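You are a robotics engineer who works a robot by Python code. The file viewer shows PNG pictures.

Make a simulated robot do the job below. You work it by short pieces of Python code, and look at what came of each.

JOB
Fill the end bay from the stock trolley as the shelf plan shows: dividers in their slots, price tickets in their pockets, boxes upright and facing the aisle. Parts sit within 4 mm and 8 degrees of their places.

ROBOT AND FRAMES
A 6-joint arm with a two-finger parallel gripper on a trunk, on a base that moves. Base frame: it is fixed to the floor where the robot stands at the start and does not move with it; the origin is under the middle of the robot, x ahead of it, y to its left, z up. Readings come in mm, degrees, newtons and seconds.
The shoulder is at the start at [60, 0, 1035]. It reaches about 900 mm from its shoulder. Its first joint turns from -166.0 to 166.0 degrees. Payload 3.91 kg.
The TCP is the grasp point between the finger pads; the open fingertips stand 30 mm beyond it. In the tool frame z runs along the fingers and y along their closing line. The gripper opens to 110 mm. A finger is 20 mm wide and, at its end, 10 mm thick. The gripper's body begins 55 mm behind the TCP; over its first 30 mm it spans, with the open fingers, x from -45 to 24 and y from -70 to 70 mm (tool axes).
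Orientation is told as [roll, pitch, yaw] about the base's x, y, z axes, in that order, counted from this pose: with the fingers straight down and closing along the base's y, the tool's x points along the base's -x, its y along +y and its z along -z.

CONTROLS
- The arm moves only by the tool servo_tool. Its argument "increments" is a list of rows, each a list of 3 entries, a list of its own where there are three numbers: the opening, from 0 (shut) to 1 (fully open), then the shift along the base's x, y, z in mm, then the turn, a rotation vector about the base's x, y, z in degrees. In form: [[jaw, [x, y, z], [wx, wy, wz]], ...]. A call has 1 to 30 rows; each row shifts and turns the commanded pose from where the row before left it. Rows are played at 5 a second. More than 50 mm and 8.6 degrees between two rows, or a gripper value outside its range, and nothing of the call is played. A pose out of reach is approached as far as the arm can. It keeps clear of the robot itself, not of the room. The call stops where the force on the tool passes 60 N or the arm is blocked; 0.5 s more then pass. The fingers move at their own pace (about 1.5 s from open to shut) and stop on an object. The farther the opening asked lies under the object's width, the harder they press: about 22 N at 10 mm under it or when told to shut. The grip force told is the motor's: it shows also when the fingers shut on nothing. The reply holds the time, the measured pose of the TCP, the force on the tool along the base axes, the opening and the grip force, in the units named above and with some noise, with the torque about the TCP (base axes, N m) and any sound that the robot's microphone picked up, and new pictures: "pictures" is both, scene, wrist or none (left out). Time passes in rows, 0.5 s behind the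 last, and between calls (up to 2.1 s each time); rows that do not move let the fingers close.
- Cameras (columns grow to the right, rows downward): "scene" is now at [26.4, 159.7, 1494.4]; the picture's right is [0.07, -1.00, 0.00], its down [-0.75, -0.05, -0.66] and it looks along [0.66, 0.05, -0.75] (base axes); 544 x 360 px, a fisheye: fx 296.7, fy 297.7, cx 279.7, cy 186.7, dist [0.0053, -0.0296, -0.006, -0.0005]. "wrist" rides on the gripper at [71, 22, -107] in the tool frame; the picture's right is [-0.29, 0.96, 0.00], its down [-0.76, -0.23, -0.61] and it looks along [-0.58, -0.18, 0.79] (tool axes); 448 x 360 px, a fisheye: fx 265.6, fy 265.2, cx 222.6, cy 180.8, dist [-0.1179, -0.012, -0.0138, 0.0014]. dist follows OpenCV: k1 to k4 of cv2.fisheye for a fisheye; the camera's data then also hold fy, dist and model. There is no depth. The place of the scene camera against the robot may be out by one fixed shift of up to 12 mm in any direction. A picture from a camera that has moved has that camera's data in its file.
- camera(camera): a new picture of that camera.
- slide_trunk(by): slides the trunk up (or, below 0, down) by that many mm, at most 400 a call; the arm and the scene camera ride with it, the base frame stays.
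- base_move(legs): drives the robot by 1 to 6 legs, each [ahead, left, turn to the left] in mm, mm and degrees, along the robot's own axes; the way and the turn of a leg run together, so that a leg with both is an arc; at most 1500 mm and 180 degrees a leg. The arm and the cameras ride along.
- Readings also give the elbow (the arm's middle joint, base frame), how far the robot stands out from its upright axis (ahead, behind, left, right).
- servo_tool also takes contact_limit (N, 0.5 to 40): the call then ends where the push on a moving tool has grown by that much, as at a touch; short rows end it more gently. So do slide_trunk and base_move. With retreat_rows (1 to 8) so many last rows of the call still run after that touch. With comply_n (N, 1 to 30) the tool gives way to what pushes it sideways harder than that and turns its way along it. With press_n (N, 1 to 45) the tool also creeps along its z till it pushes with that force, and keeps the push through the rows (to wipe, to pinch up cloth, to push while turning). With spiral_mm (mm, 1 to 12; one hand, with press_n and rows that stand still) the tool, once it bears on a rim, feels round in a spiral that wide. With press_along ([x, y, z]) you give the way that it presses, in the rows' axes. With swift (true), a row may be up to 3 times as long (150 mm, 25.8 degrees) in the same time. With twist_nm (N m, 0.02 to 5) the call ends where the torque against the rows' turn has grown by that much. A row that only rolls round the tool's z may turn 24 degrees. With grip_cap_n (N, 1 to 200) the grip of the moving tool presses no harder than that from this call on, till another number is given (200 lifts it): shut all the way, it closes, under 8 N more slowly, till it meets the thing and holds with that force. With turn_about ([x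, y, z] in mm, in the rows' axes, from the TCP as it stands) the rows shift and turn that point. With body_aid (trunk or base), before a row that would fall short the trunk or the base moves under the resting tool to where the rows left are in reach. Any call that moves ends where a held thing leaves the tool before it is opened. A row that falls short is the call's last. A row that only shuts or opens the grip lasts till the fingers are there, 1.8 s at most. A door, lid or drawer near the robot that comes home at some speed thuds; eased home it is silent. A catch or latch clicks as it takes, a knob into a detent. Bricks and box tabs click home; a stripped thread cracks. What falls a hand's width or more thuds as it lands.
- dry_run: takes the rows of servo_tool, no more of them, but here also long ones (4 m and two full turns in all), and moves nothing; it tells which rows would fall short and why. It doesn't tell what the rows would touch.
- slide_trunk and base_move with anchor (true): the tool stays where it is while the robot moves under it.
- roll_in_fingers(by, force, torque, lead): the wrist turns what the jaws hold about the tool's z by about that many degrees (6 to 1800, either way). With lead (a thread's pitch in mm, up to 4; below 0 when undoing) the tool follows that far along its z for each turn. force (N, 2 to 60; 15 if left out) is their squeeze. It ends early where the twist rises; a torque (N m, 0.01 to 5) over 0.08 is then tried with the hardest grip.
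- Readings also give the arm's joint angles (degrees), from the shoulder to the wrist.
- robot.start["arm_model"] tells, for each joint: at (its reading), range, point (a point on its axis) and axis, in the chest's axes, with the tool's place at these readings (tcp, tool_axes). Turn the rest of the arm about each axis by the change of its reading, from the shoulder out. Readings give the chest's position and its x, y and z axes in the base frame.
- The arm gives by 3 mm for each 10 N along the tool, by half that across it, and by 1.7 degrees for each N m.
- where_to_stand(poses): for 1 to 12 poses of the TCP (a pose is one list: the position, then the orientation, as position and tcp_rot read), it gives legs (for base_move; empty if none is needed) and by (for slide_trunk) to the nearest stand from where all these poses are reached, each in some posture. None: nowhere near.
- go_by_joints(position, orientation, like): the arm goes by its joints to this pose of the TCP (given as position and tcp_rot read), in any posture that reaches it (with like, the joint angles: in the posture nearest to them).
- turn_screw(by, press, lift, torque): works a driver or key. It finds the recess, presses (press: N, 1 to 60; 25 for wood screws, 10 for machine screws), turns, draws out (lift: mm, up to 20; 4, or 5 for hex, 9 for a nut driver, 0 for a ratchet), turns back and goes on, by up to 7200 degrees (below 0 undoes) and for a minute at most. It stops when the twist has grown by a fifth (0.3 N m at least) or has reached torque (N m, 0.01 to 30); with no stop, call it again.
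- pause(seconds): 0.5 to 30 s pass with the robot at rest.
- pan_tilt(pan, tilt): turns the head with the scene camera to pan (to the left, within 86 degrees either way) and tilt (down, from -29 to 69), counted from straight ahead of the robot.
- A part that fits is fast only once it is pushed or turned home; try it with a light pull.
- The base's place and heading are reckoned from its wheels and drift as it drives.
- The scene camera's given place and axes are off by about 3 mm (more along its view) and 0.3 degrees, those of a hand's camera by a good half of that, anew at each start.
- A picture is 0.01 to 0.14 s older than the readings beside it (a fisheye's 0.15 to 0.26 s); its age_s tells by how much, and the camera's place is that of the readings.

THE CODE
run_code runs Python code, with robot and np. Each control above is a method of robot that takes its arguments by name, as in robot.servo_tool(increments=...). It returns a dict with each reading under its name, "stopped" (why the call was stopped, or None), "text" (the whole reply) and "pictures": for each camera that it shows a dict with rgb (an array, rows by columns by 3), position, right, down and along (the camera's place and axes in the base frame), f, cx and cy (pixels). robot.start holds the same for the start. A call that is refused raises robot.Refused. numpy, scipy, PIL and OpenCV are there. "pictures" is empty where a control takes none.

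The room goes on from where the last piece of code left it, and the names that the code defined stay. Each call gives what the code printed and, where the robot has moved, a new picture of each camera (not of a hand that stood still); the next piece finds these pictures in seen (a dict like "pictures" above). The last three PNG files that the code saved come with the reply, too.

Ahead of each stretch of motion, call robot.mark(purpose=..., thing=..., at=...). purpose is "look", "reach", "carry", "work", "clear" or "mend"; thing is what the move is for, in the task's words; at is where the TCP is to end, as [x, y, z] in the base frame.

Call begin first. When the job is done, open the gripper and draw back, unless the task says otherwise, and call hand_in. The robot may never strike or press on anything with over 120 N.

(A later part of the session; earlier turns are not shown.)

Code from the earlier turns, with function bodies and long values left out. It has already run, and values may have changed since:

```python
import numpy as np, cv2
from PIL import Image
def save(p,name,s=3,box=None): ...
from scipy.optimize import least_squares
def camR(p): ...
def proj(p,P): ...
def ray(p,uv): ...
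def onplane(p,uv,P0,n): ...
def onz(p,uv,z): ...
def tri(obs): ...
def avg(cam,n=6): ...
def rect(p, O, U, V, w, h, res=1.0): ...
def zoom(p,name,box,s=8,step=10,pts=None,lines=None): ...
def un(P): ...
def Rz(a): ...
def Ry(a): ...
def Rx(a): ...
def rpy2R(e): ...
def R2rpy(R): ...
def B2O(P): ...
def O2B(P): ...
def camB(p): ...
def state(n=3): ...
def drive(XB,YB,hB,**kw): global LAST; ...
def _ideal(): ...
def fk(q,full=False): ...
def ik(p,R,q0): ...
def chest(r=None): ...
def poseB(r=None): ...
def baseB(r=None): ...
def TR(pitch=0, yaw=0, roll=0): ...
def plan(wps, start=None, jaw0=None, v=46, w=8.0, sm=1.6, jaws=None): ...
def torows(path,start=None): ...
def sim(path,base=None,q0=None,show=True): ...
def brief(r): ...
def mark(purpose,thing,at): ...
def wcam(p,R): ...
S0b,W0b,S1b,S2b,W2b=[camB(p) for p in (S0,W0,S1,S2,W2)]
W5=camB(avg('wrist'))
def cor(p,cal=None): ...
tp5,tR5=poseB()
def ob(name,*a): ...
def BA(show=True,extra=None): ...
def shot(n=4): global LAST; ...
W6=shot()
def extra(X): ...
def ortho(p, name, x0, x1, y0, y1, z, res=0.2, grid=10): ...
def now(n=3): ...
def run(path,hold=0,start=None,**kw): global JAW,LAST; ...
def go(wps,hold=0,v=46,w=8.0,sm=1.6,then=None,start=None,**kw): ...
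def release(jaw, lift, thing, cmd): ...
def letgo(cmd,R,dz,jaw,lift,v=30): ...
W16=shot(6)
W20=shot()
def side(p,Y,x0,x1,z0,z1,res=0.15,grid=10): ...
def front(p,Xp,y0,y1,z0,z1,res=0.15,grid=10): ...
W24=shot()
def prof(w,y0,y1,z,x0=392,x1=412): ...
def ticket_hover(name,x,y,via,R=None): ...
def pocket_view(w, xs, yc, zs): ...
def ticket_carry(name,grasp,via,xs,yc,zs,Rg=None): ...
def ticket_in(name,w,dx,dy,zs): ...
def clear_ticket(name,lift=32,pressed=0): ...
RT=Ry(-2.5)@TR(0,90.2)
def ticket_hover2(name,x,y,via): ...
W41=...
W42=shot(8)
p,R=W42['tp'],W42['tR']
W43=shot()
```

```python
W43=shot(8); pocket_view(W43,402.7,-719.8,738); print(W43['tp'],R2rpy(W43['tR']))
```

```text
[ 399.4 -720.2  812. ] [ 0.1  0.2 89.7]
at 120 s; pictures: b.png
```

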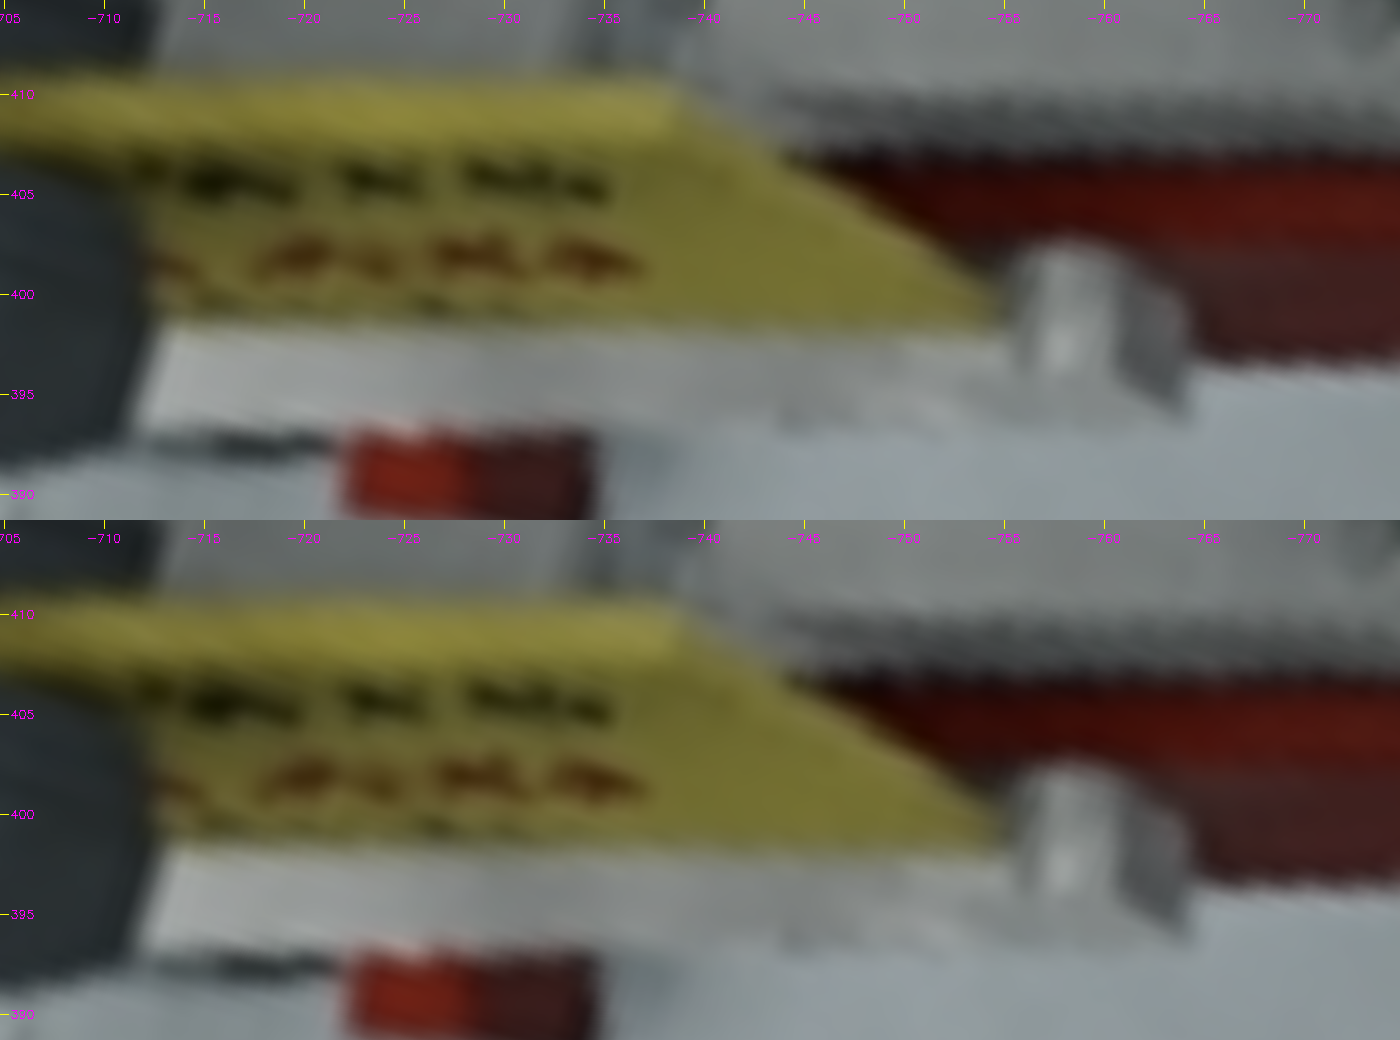

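```python
p,R=W43['tp'],W43['tR']
r=go([(p+[1.9,0.4,0.5],TR(0.0,90.2),0,2),((p[0]+1.9,p[1]+0.4,805),None,0,3.5),((p[0]+1.6,p[1]+0.4,783),None,0,5)],start=(p,R),sm=0.6,contact_limit=9)
W44=shot(); print(W44['tp']); zoom(cor(W44),'a.png',(150,20,290,190),4)
```

```text
stop: stopped in row 9: the force on the tool changed by as much as was asked; the commanded pose now lies on the row's line, as far along as the tool got | p [ 401.4 -719.7  788.3] rpy [ 0.2 -0.2 90.4] | F [-0.1 -0.4  1. ] w 0.9 gf 22.1 | q [ -0.7  42.5 120.8   0.9  16.8 -89.9] base [  50.4 -729.3    0.5 1035.8] {}
[ 401.2 -720.7  788.3]
at 123 s; pictures: scene, wrist, a.png
```

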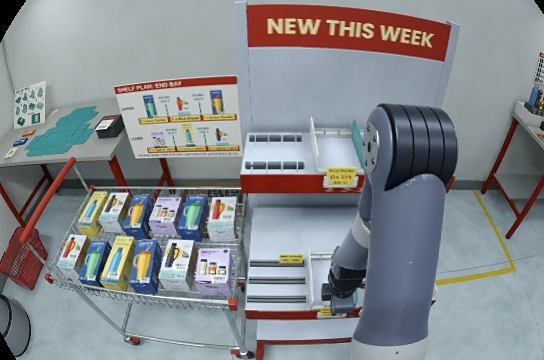

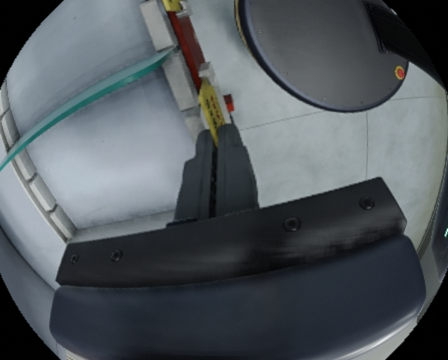

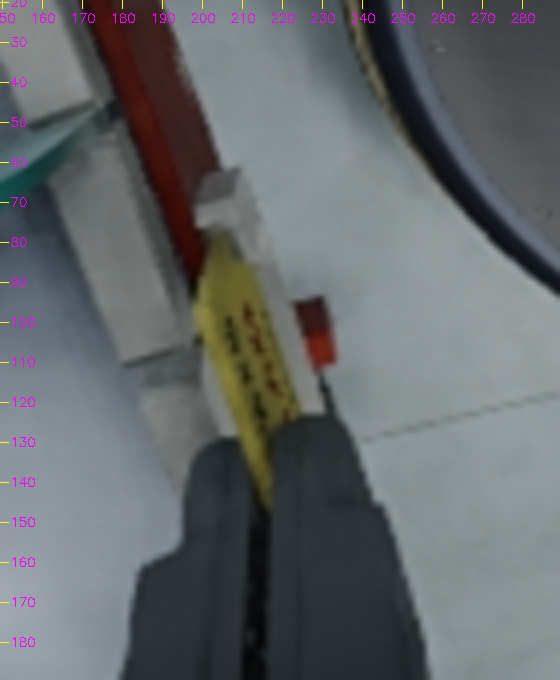

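```python
clear_ticket('Spice Jars',32,0)
W45=ticket_hover2('Red Flask',558.4,-608.7,[((410,-710,846),None,0.16),((490,-615,846),RT,0.16)])
```

```text
stop: None | p [ 399.9 -720.   819.9] rpy [ 0.2 -0.2 90.4] | F [ 0.2 -0.   0.5] w 15.1 gf 0.1 | q [ -0.7  36.  121.5   0.6  22.7 -89.5] base [  50.4 -729.3    0.5 1035.8] {}
stop: None | p [ 558.8 -608.9  830.3] rpy [-2.3  0.1 90.4] | F [-0.5 -0.3 -0.6] w 17.2 gf 0.1 | q [-14.4  47.6  89.3  -0.9  40.7 -74.6] base [  50.4 -729.3    0.5 1035.8] {}
[ 559.8 -607.7  830.7] [-2.3 -0.  90.3]
at 126 s; pictures: scene, wrist, a.png
```

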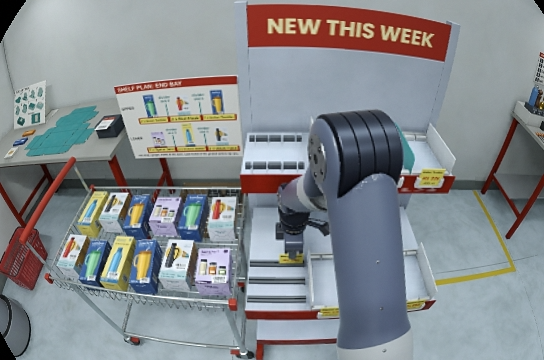

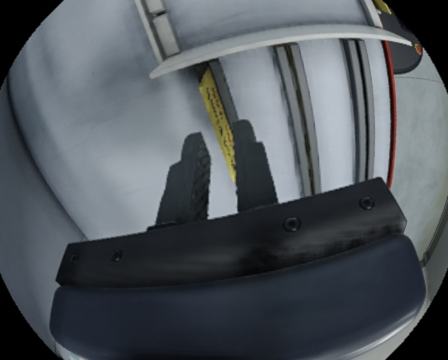

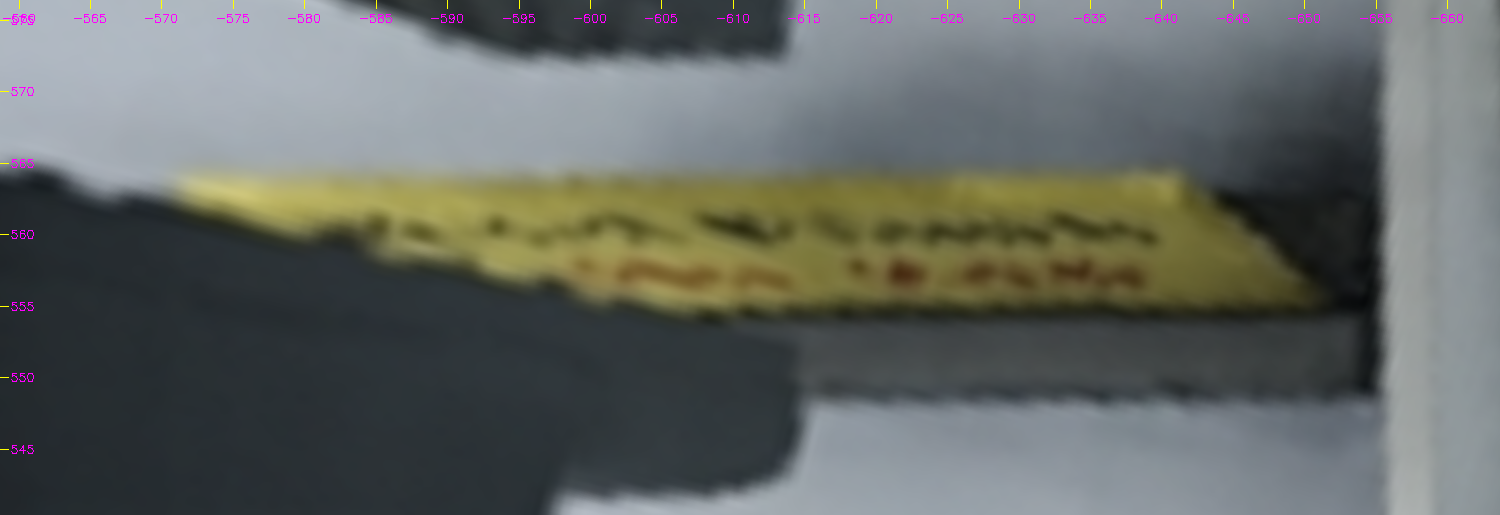

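```python
W46=ticket_carry('Red Flask',(560.3,-606.6,808.5),[((559.3,-606.6,833),None,0,16),((520,-607,850),None),((497,-612,890),TR(0,90.2)),((503,-760,1070),None),((562,-830,1165),None)],602.4,-839.8,1048.8,Rg=RT)
```

```text
stop: None | p [ 559.1 -608.   808.1] rpy [-2.7  0.1 90.3] | F [-0.6  0.   1. ] w 1.0 gf 21.3 | q [-14.6  50.4  89.6  -1.2  37.3 -74.2] base [  50.4 -729.3    0.5 1035.8] {}
every row is in reach
stop: None | p [ 599.9 -839.9 1129.5] rpy [ 0.  -0.3 90. ] | F [ 0.7  0.4 -0.6] w 1.0 gf 21.9 | q [  13.6   31.8   57.4    0.4   90.7 -103. ] base [  50.4 -729.3    0.5 1035.8] {}
[ 602.  -840.  1128.8] [-0.  -0.3 89.9]
at 131 s; pictures: scene, wrist, b.png
```

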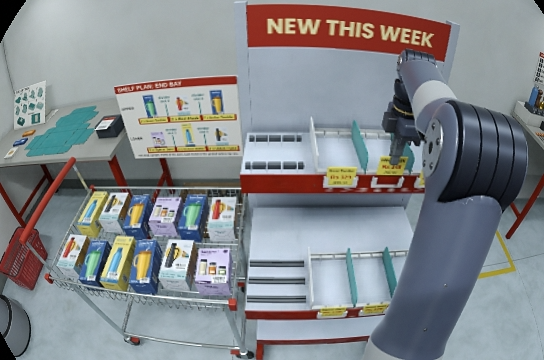

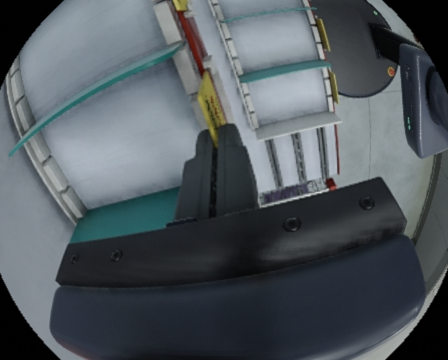

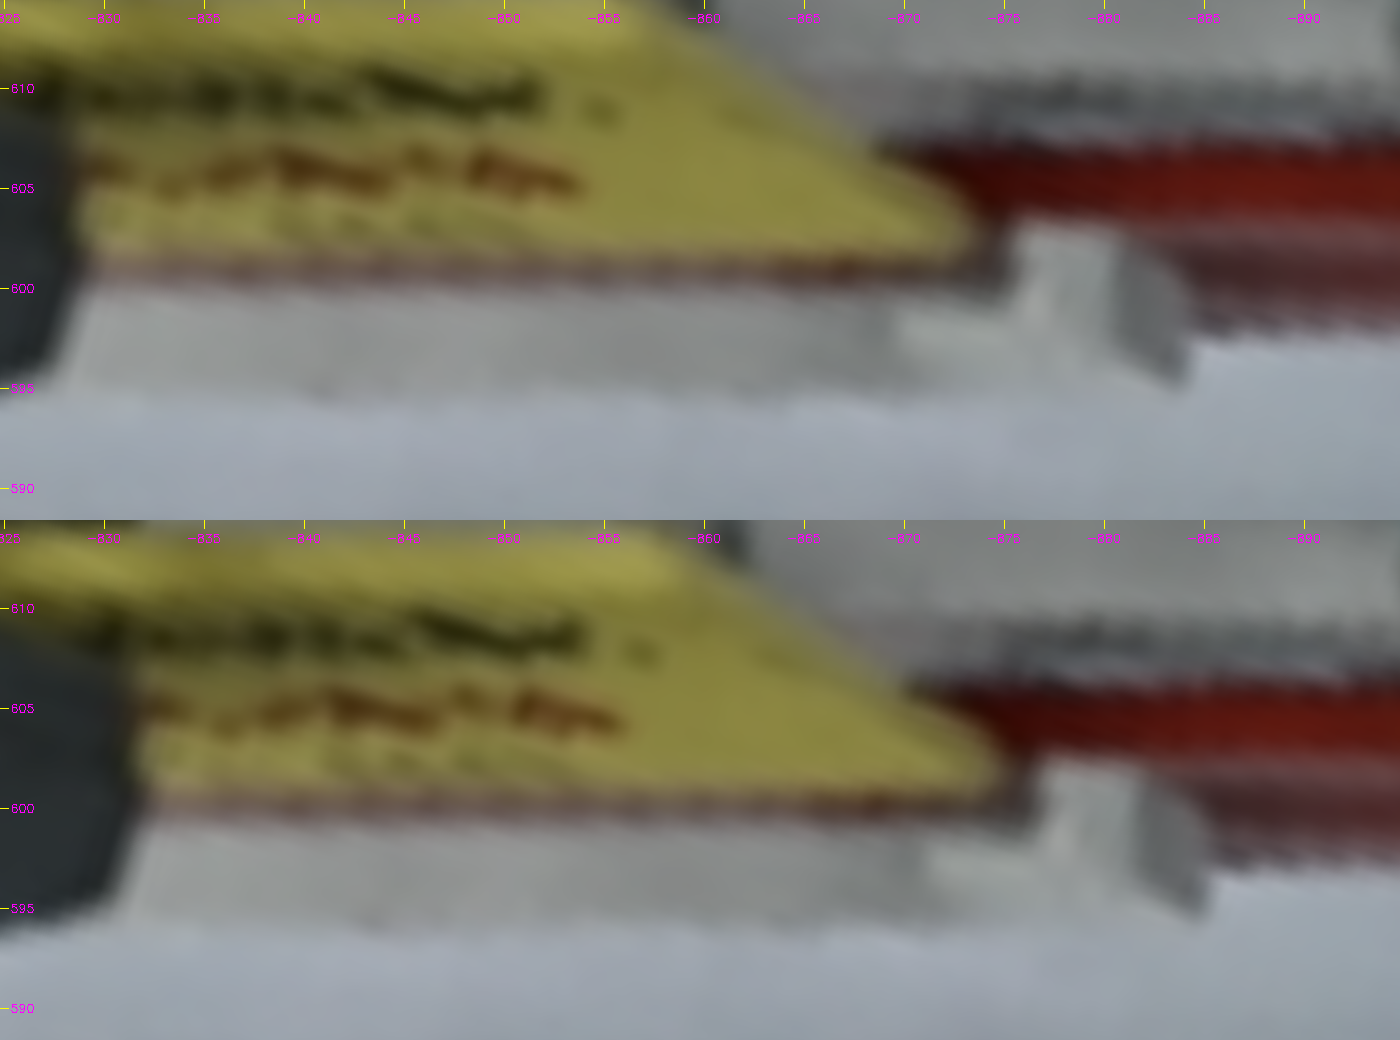

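```python
p,R=W46['tp'],W46['tR']; mark('work','price ticket Red Flask',[p[0],p[1]+0.9,1097]); Rn=TR(0,90.2); y=p[1]+0.9
pa=[(np.array([p[0]+dx,y,z]),Rn,0) for dx,z in [(-1.2,1127.8),(-1.3,1124.8),(-0.1,1123.6),(-0.1,1120),(-0.2,1115),(-0.3,1110),(-0.3,1105),(-0.3,1100),(-0.3,1096),(-0.3,1093)]]
r=run(pa,start=(p,R),contact_limit=9)
W47=shot(); print(W47['tp']); zoom(cor(W47),'a.png',(150,20,290,190),4)
```

```text
stop: None | p [ 600.4 -839.2 1096.1] rpy [-0.2  0.1 90.3] | F [-0.1 -1.5  3.4] w 1.0 gf 22.1 | q [  13.4   32.4   62.3    0.    85.1 -103.1] base [  50.4 -729.3    0.5 1035.1] {}
[ 600.9 -838.3 1096.4]
at 134 s; pictures: scene, wrist, a.png
```

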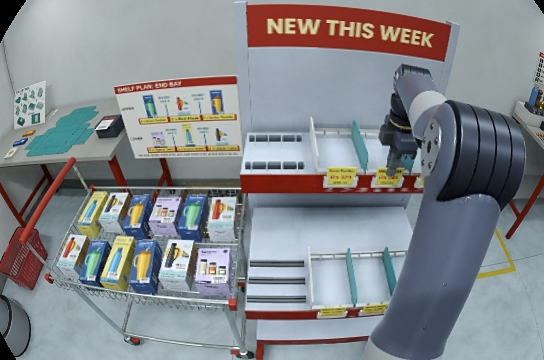

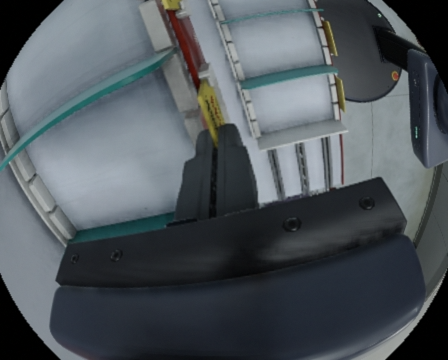

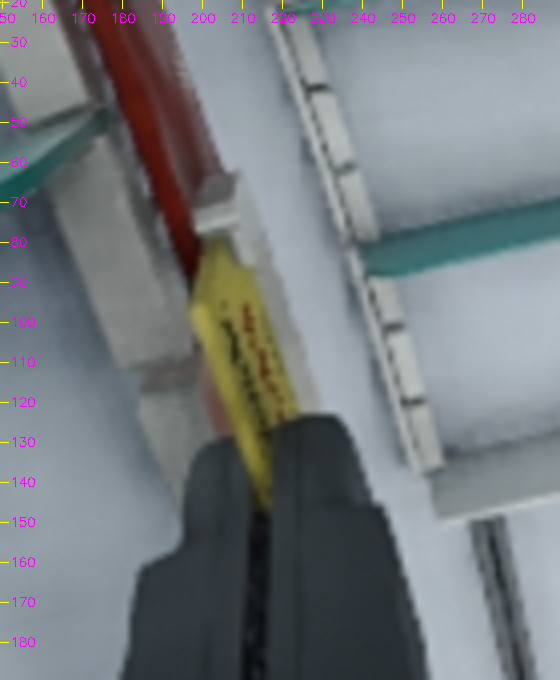

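```python
S47=camB(avg('scene',8))
ortho(cor(S47),'a.png',400,900,260,-470,800,0.45,grid=50)
ortho(cor(W2b),'b.png',400,900,260,-470,800,0.45,grid=50)
ortho(cor(S2b),'c.png',400,900,260,-470,800,0.45,grid=50)
```

```text
at 134 s; pictures: a.png, b.png, c.png
```

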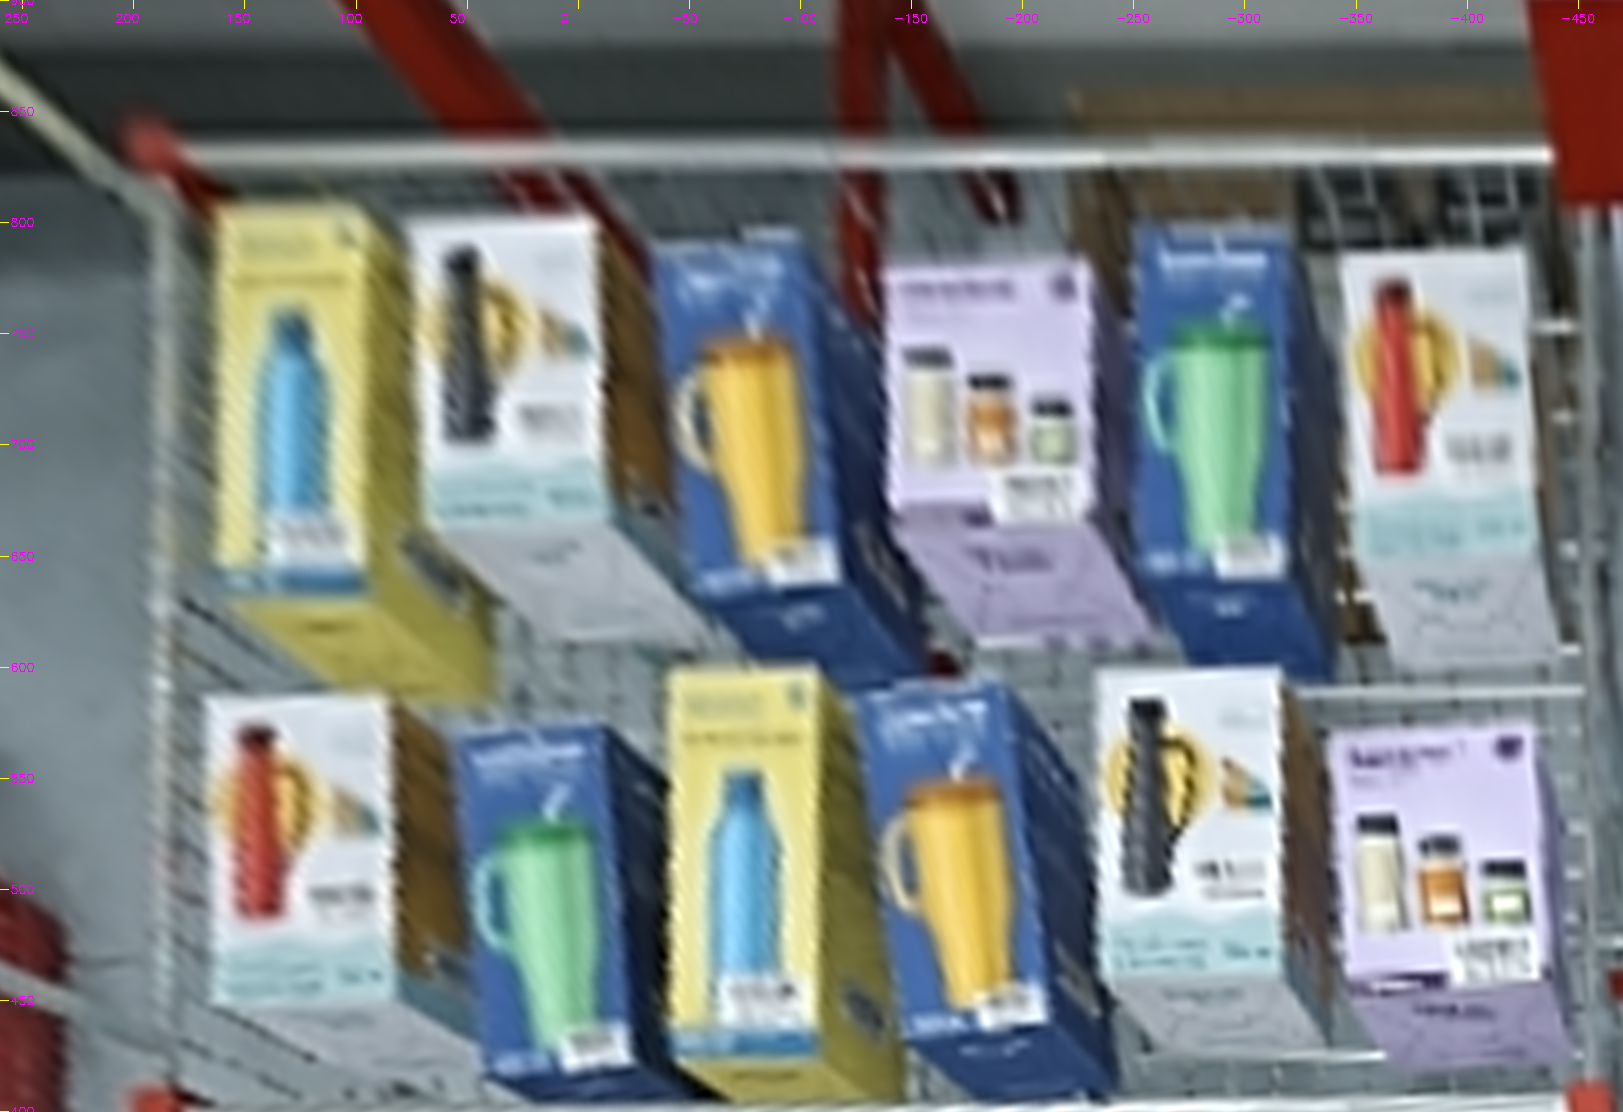

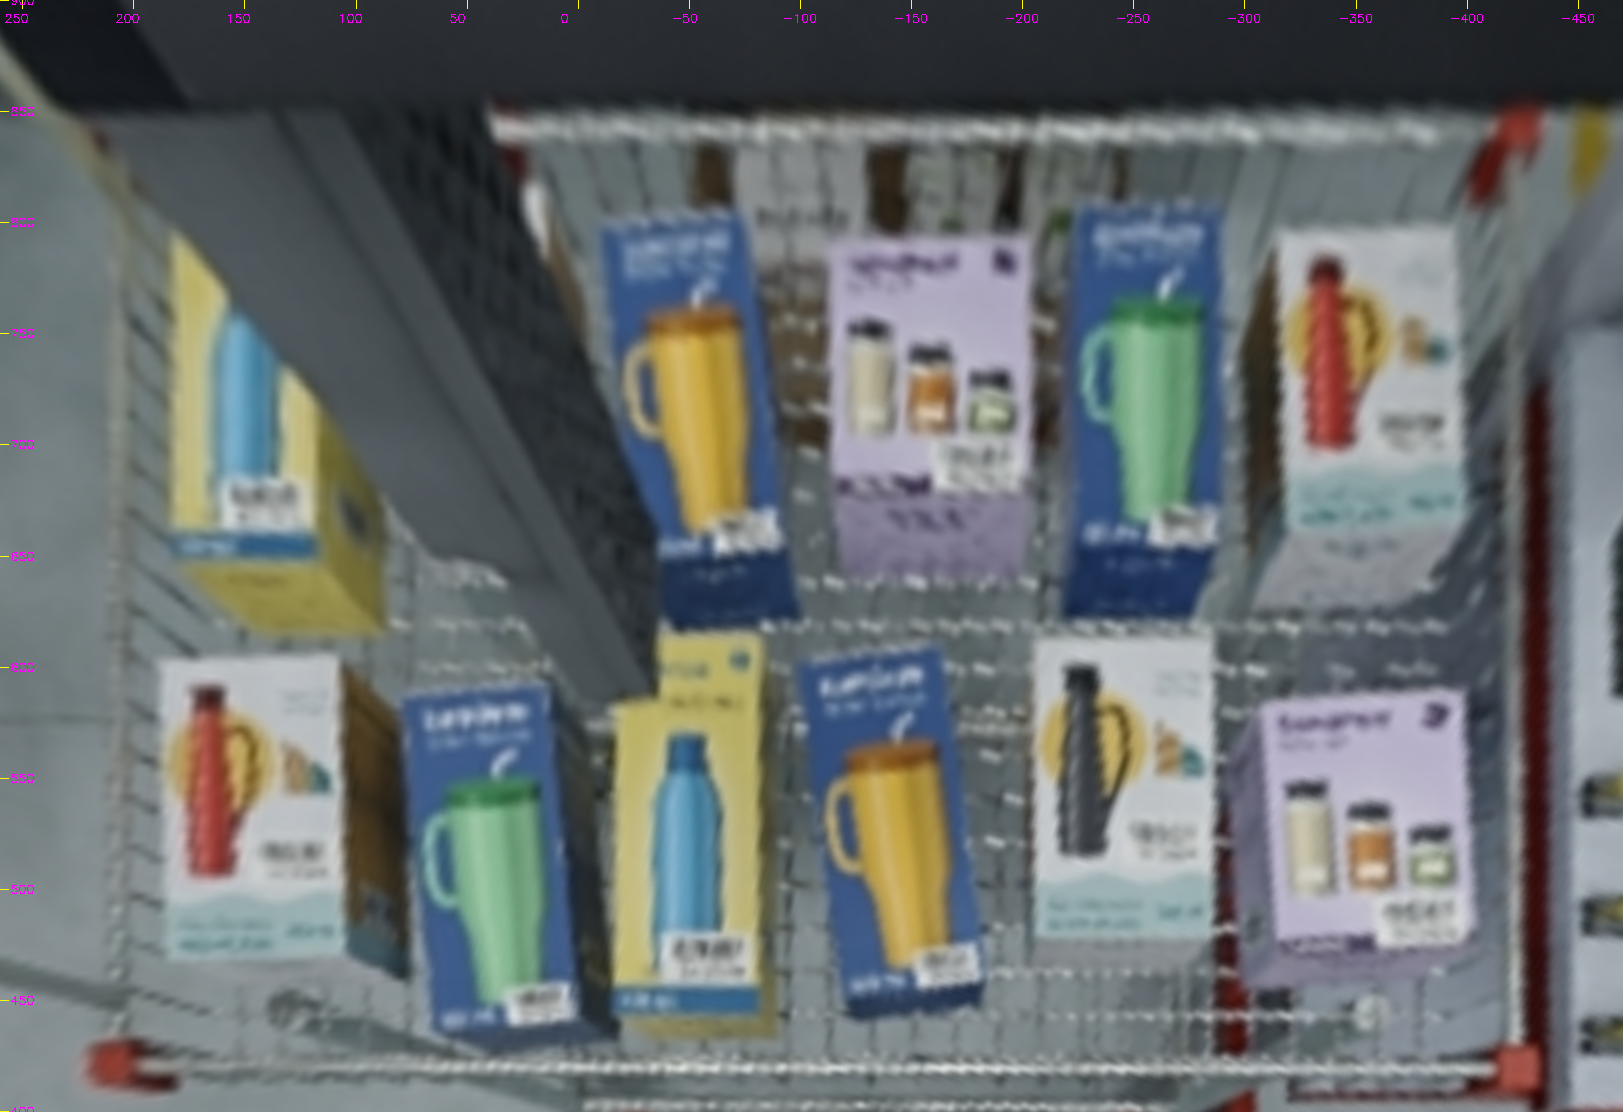

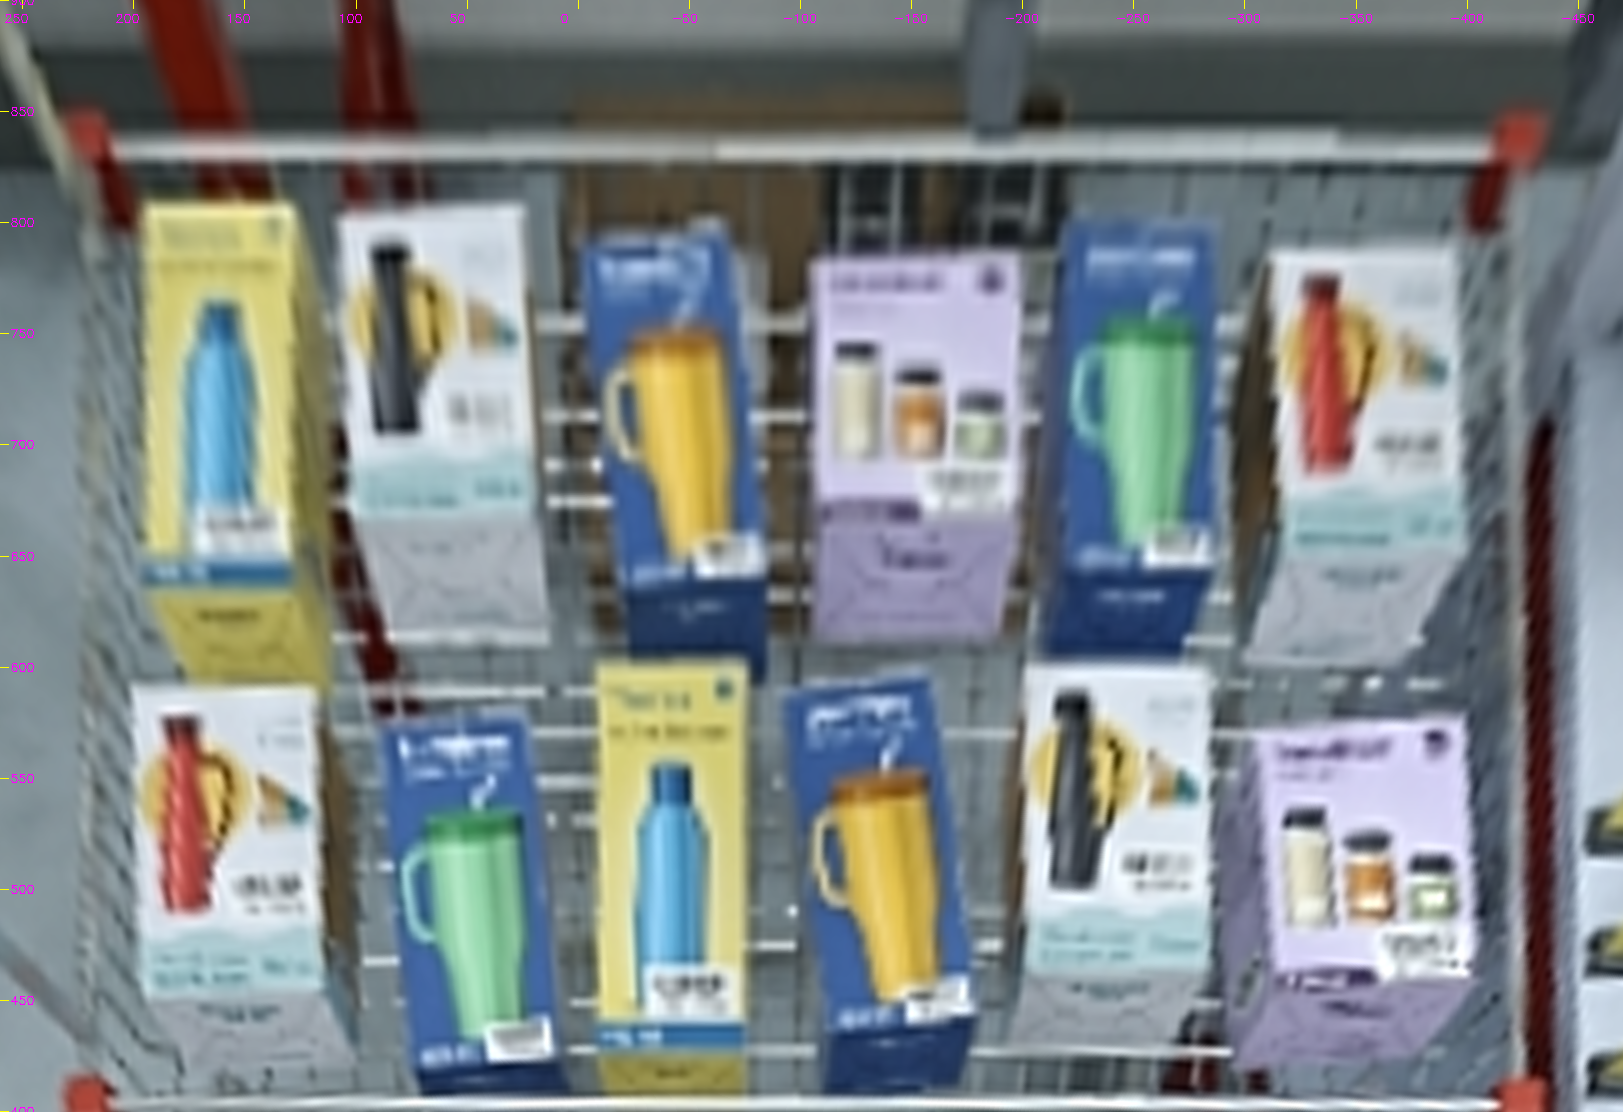

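```python
TYPE={'B1':'bottle','B2':'flask','B3':'tumbler','B4':'spice','B5':'tumbler','B6':'flask','F1':'flask','F2':'tumbler','F3':'bottle','F4':'tumbler','F5':'flask','F6':'spice'}
PK={'S47':{'B1':dict(TL=(218,203),TR=(362,205),BR=(362,594),BL=(218,592),fBR=(493,700)),'B2':dict(TL=(408,218),TR=(595,214),BR=(610,525),BL=(425,528),fBR=(720,640),fBL=(540,641)),'B3':dict(TL=(652,243),TR=(798,230),BR=(838,585),BL=(690,598),fBR=(925,678)),'B4':dict(TL=(882,263),TR=(1090,260),BR=(1090,522),BL=(888,527),fBL=(968,647),fBR=(1155,645)),'B5':dict(TL=(1135,228),TR=(1287,228),BR=(1287,575),BL=(1137,578),fBR=(1337,680)),'B6':dict(TL=(1340,255),TR=(1525,247),BR=(1540,552),BL=(1358,560),fBL=(1392,668),fBR=(1560,660)),
'F1':dict(TL=(205,698),TR=(385,692),BR=(398,1002),BL=(213,1005)),'F2':dict(TL=(452,733),TR=(603,724),BR=(630,1068),BL=(480,1076)),'F3':dict(TL=(670,668),TR=(818,666),BR=(816,1057),BL=(668,1057)),'F4':dict(TL=(855,688),TR=(1003,675),BR=(1048,1025),BL=(902,1040)),'F5':dict(TL=(1095,671),TR=(1280,668),BR=(1285,975),BL=(1100,978),fBL=(1158,1052),fBR=(1332,1050)),'F6':dict(TL=(1328,733),TR=(1530,723),BR=(1548,982),BL=(1347,992),fBL=(1392,1068),fBR=(1578,1058))},
'W2':{'B1':dict(BL=(172,557),BR=(318,559),fBL=(252,633),fBR=(385,635)),'B3':dict(TL=(598,218),TR=(742,205),BR=(785,548),fBL=(665,628),fBR=(800,618)),'B4':dict(TL=(828,238),TR=(1032,236),BR=(1033,492),BL=(832,496),fBL=(842,578),fBR=(1025,574)),'B5':dict(TL=(1070,206),TR=(1220,205),BR=(1220,547),BL=(1070,548),fBL=(1063,618),fBR=(1195,617)),'B6':dict(TL=(1277,230),TR=(1455,224),BR=(1468,522),BL=(1290,530),fBL=(1250,612),fBR=(1410,605)),
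'F1':dict(TL=(160,660),TR=(338,654),BR=(347,955),BL=(168,961),fBR=(410,980)),'F2':dict(TL=(402,692),TR=(548,682),BR=(578,1024),BL=(430,1035),fBR=(618,1038)),'F3':dict(TR=(762,633),BR=(760,1013),BL=(613,1013),fBL=(640,1038),fBR=(776,1037)),'F4':dict(TL=(797,657),TR=(940,644),BR=(985,984),BL=(840,1000),fBL=(848,1022),fBR=(980,1005)),'F5':dict(TL=(1035,638),TR=(1213,636),BR=(1215,938),BL=(1035,940),fBL=(1032,965),fBR=(1192,963)),'F6':dict(TL=(1260,700),TR=(1463,688),BR=(1478,943),BL=(1277,955),fBL=(1243,988),fTL=(1228,755))},
'S2':{'B1':dict(TL=(143,203),TR=(293,203),BR=(293,587),BL=(143,587)),'B2':dict(TL=(338,212),TR=(522,204),BR=(537,510),BL=(353,516),fBL=(385,645),fBR=(550,640)),'B3':dict(TL=(580,235),TR=(725,220),BR=(767,572),BL=(620,586)),'B4':dict(TL=(812,258),TR=(1018,254),BR=(1018,518),BL=(815,522),fBL=(818,645),fBR=(1000,640)),'B5':dict(TL=(1065,222),TR=(1218,222),BR=(1216,568),BL=(1065,570)),'B6':dict(TL=(1270,252),TR=(1455,245),BR=(1467,550),BL=(1287,557),fBL=(1248,663),fBR=(1412,658)),
'F1':dict(TL=(133,688),TR=(316,684),BR=(326,992),BL=(143,998)),'F2':dict(TL=(378,722),TR=(526,712),BR=(556,1060),BL=(408,1070)),'F3':dict(TL=(597,660),TR=(747,660),BR=(745,1050),BL=(596,1050)),'F4':dict(TL=(783,685),TR=(930,670),BR=(975,1018),BL=(828,1033)),'F5':dict(TL=(1025,667),TR=(1210,665),BR=(1213,972),BL=(1028,975),fBL=(1010,1048),fBR=(1180,1047)),'F6':dict(TL=(1255,727),TR=(1462,715),BR=(1475,975),BL=(1272,988),fBL=(1237,1068),fBR=(1422,1058))}}
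VIEW={'S47':cor(S47),'W2':cor(W2b),'S2':cor(S2b)}
def shiftcam(p,d,c=(0,0,0)):
    q=dict(p); H=Rz(d[2]); c=np.array(c,float); q['position']=H@(p['position']-c)+c+[d[0],d[1],0]
    for k in ['right','down','along']: q[k]=H@p[k]
    return q
def corner(pose,dim,z0,c):
    W_,H_,D_=dim; f=c[0]=='f'; c=c[-2:]
    v=np.array([H_/2*(1 if c[0]=='T' else -1),W_/2*(1 if c[1]=='L' else -1),0])
    return Rz(pose[2])@v+[pose[0],pose[1],z0+(0 if f else D_)]
BO=[(v,b,c,proj(VIEW[v],[900-uv[1]*.45,260-uv[0]*.45,800])) for v in PK for b in PK[v] for c,uv in PK[v][b].items()]
TN=['bottle','flask','tumbler','spice']; BN=list(TYPE)
def unpack(x): return x[:3],x[3],dict(zip(TN,x[4:16].reshape(4,3))),dict(zip(BN,x[16:].reshape(-1,3)))
def fb(x):
    d,z0,DIM,POS=unpack(x); V={k:(shiftcam(VIEW[k],d,(43,-229,0)) if k in('W2','S2') else VIEW[k]) for k in VIEW}
    return np.concatenate([proj(V[v],corner(POS[b],DIM[TYPE[b]],z0,c))-uv for v,b,c,uv in BO])
x0=[0,-30,0,700]+[66,175,70,82,138,75,68,155,70,92,118,75]
for b in BN:
    a=np.mean([uv for c,uv in PK['S47'][b].items() if c[0]!='f'],0); x0+=[900-a[1]*.45,260-a[0]*.45,0]
s=least_squares(fb,x0,loss='soft_l1',f_scale=0.5); d1,Z0,DIM,POS=unpack(s.x); print(d1,Z0,DIM,'rms',np.sqrt(np.mean(s.fun**2)))
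for b in BN: print(b,TYPE[b],POS[b])
def boxlines(b,pose=None):
    pose=POS[b] if pose is None else pose; C=lambda c:corner(pose,DIM[TYPE[b]],Z0,c)
    return [(C(a),C(c)) for a,c in [('TL','TR'),('TR','BR'),('BR','BL'),('BL','TL'),('BL','fBL'),('BR','fBR'),('fBL','fBR'),('TR','fTR'),('fTR','fBR')]]
L=sum([boxlines(b) for b in BN],[])
zoom(cor(W20),'a.png',(240,0,448,150),7,lines=L); zoom(cor(W16),'b.png',(340,20,448,210),7,lines=L)
```

```text
[-3.2 -1.7  0.2] 682.5794508301937 {'bottle': array([ 72. , 187.4,  68.6]), 'flask': array([ 88.2, 148. ,  69.1]), 'tumbler': array([ 72.2, 169. ,  67.5]), 'spice': array([ 98.4, 126.5,  71. ])} rms 0.39025082070255834
B1 bottle [764.7 179.4   0.1]
B2 flask [778.   73.6   2.4]
B3 tumbler [760.1 -39.3   6.5]
B4 spice [ 765.6 -157.6    0.9]
B5 tumbler [ 764.7 -264.5    0.4]
B6 flask [ 762.6 -374.9    2.7]
F1 flask [549.2 173.9   1.9]
F2 tumbler [525.5  58.9   5. ]
F3 bottle [542.6 -38.9  -0.3]
F4 tumbler [ 545.  -139.     7.3]
F5 flask [ 560.5 -254.7    0.9]
F6 spice [ 543.5 -374.2    3.8]
at 134 s; pictures: a.png, b.png
```

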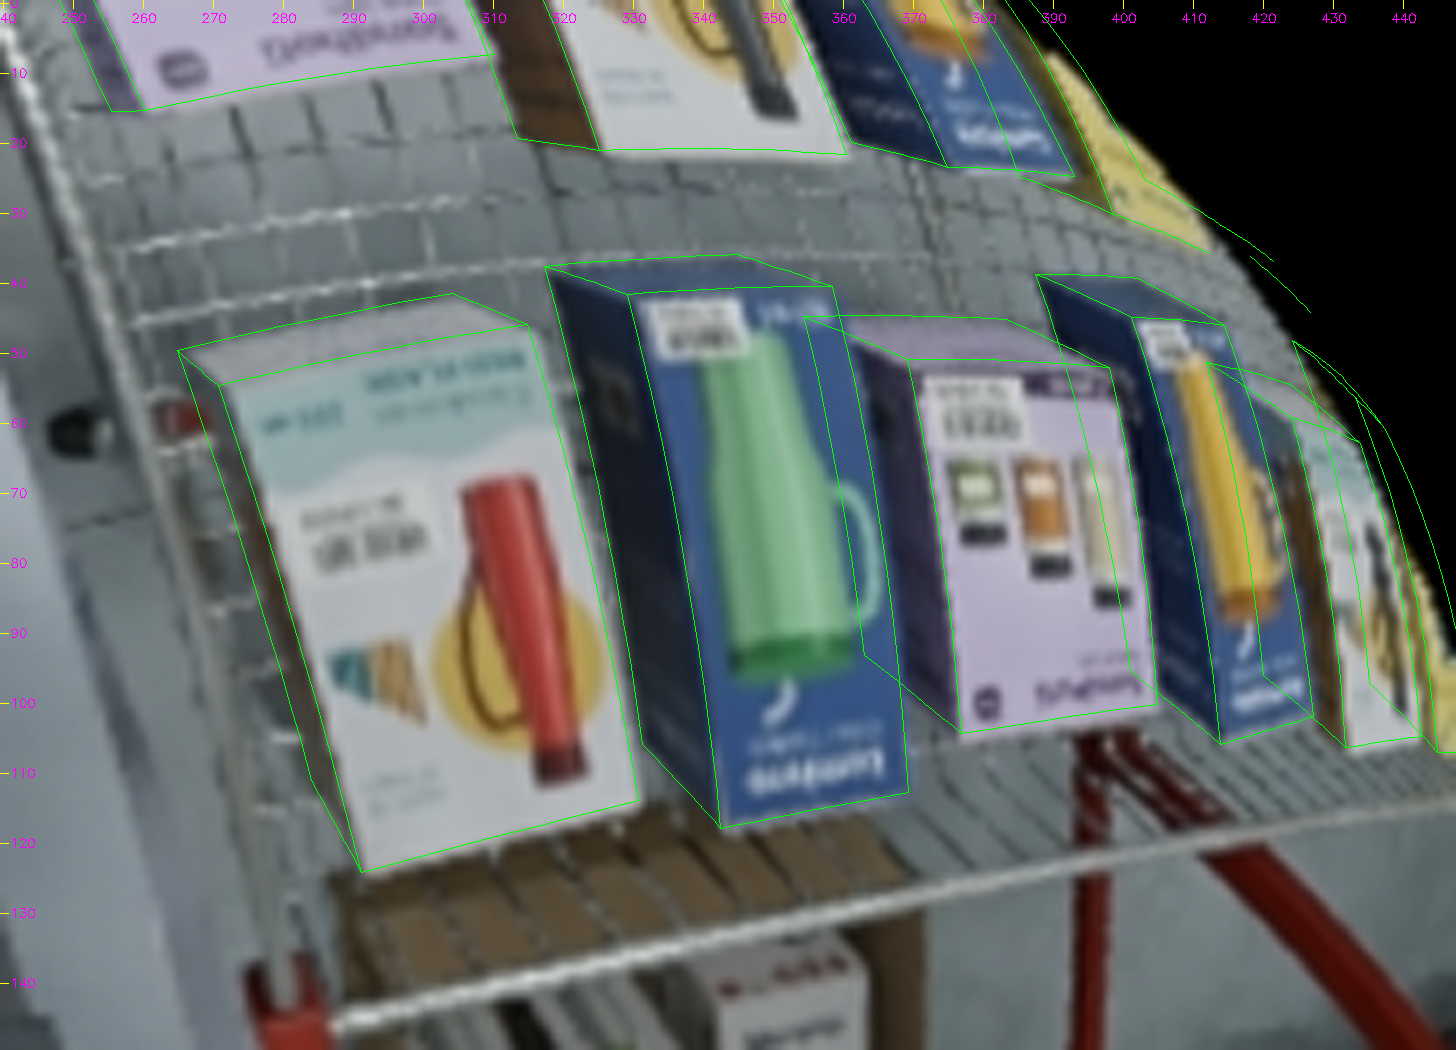

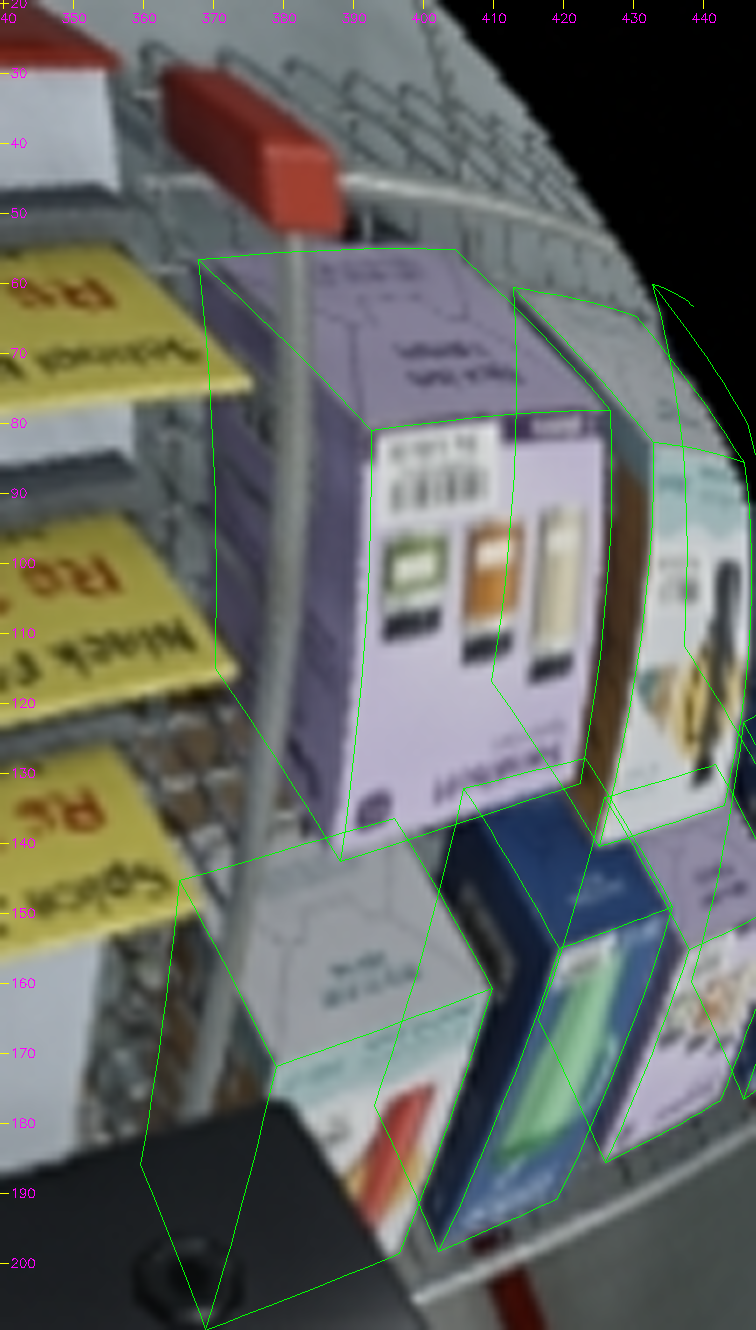

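```python
w=cor(W5); 
def toolrect(w,tp,tR,x,y0,y1,z0,z1,res=0.12):
    im=np.ascontiguousarray(rect(w,tp+tR@np.array([x,y0,z1]),tR[:,1],-tR[:,2],y1-y0,z1-z0,res))
    for y in range(int(np.ceil(y0/5))*5,int(y1),5):
        u=int((y-y0)/res); cv2.line(im,(u,0),(u,8),(255,255,0),1); cv2.putText(im,str(y),(u-10,22),0,0.4,(255,0,255),1)
    for z in range(int(np.ceil(z0/5))*5,int(z1),5):
        v=int((z1-z)/res); cv2.line(im,(0,v),(8,v),(255,255,0),1); cv2.putText(im,str(z),(10,v+4),0,0.4,(255,0,255),1)
    return im
Image.fromarray(np.hstack([toolrect(w,tp5,tR5,10,-90,-40,-45,40),toolrect(w,tp5,tR5,10,40,90,-45,40)])).save('a.png')
s2=shiftcam(cor(S2b),d1,(43,-229,0)); w2=shiftcam(cor(W2b),d1,(43,-229,0)); s47=cor(S47)
def o2p(v,uv): return proj(VIEW[v],[900-uv[1]*.45,260-uv[0]*.45,800])
print('capFR',tri([(s2,o2p('S2',(1520,1100))),(w2,o2p('W2',(1517,1067))),(s47,o2p('S47',(1590,1098))),(cor(W16),(383,46.5))]))
print('capFL',tri([(s2,o2p('S2',(88,1095))),(w2,o2p('W2',(112,1063))),(s47,o2p('S47',(155,1102)))]))
print('capBR',tri([(s2,o2p('S2',(1520,132))),(w2,o2p('W2',(1520,125))),(cor(W20),(282,148))]))
print('capBL',tri([(s2,o2p('S2',(85,132))),(s47,o2p('S47',(145,140)))]))
print('handle',tri([(s2,(144.3,256)),(s47,(24,239.5))]),tri([(s2,(182,153)),(s47,(73,159.5))]))
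Image.fromarray(np.vstack([ortho(cor(p),None,500,620,-380,-480,z,0.25) for p,z in [(W16,755)]]+[ortho(cor(W20),None,700,820,-380,-480,755,0.25)])).save('b.png')
for nm,uv in [('wheel R',(246,355)),('bay foot L',(259,358)),('bay foot R',(375,357)),('wheel L',(131,342))]: print(nm,onz(s47,uv,0))
print('bottom shelf',tri([(s2,(373,333)),(s47,(256.7,340))]))
Image.fromarray(np.hstack([ortho(cor(p),None,480,680,-380,-480,755,0.25) for p in (W16,W5,W6,W24)]+[ortho(w2,None,480,680,-380,-480,755,0.25)])).save('c.png')
```

```text
capFR (array([ 425.4, -446.9,  754.4]), [array([-0.1, -0.3]), array([-0.1,  0.8]), array([-0.3,  0.6]), array([-0.3, -0.6])])
capFL (array([424. , 239.3, 756. ]), [array([-0.1, -0.1]), array([-0.2,  0.3]), array([-0.2,  0.2])])
capBR (array([ 884.8, -444.6,  756.1]), [array([0.1, 0.3]), array([0.3, 0.4]), array([-0.2, -0.1])])
capBL (array([884.8, 242.6, 755.9]), [array([-0.2, -0.1]), array([0.1, 0. ])])
handle (array([455.9, 262.9, 906. ]), [array([-0.1, -1.1]), array([0. , 0.8])]) (array([867.6, 255.5, 918. ]), [array([-0.1,  0.7]), array([ 0.1, -0.6])])
wheel R [ 473.  -410.1    0. ]
bay foot L [ 459.5 -475.6    0. ]
bay foot R [  438.2 -1062.7     0. ]
wheel L [463.8 227.3   0. ]
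bottom shelf (array([ 468.9, -483. ,  280.8]), [array([-0.1,  0.2]), array([ 0.1, -0.2])])
at 134 s; pictures: a.png, b.png, c.png
```

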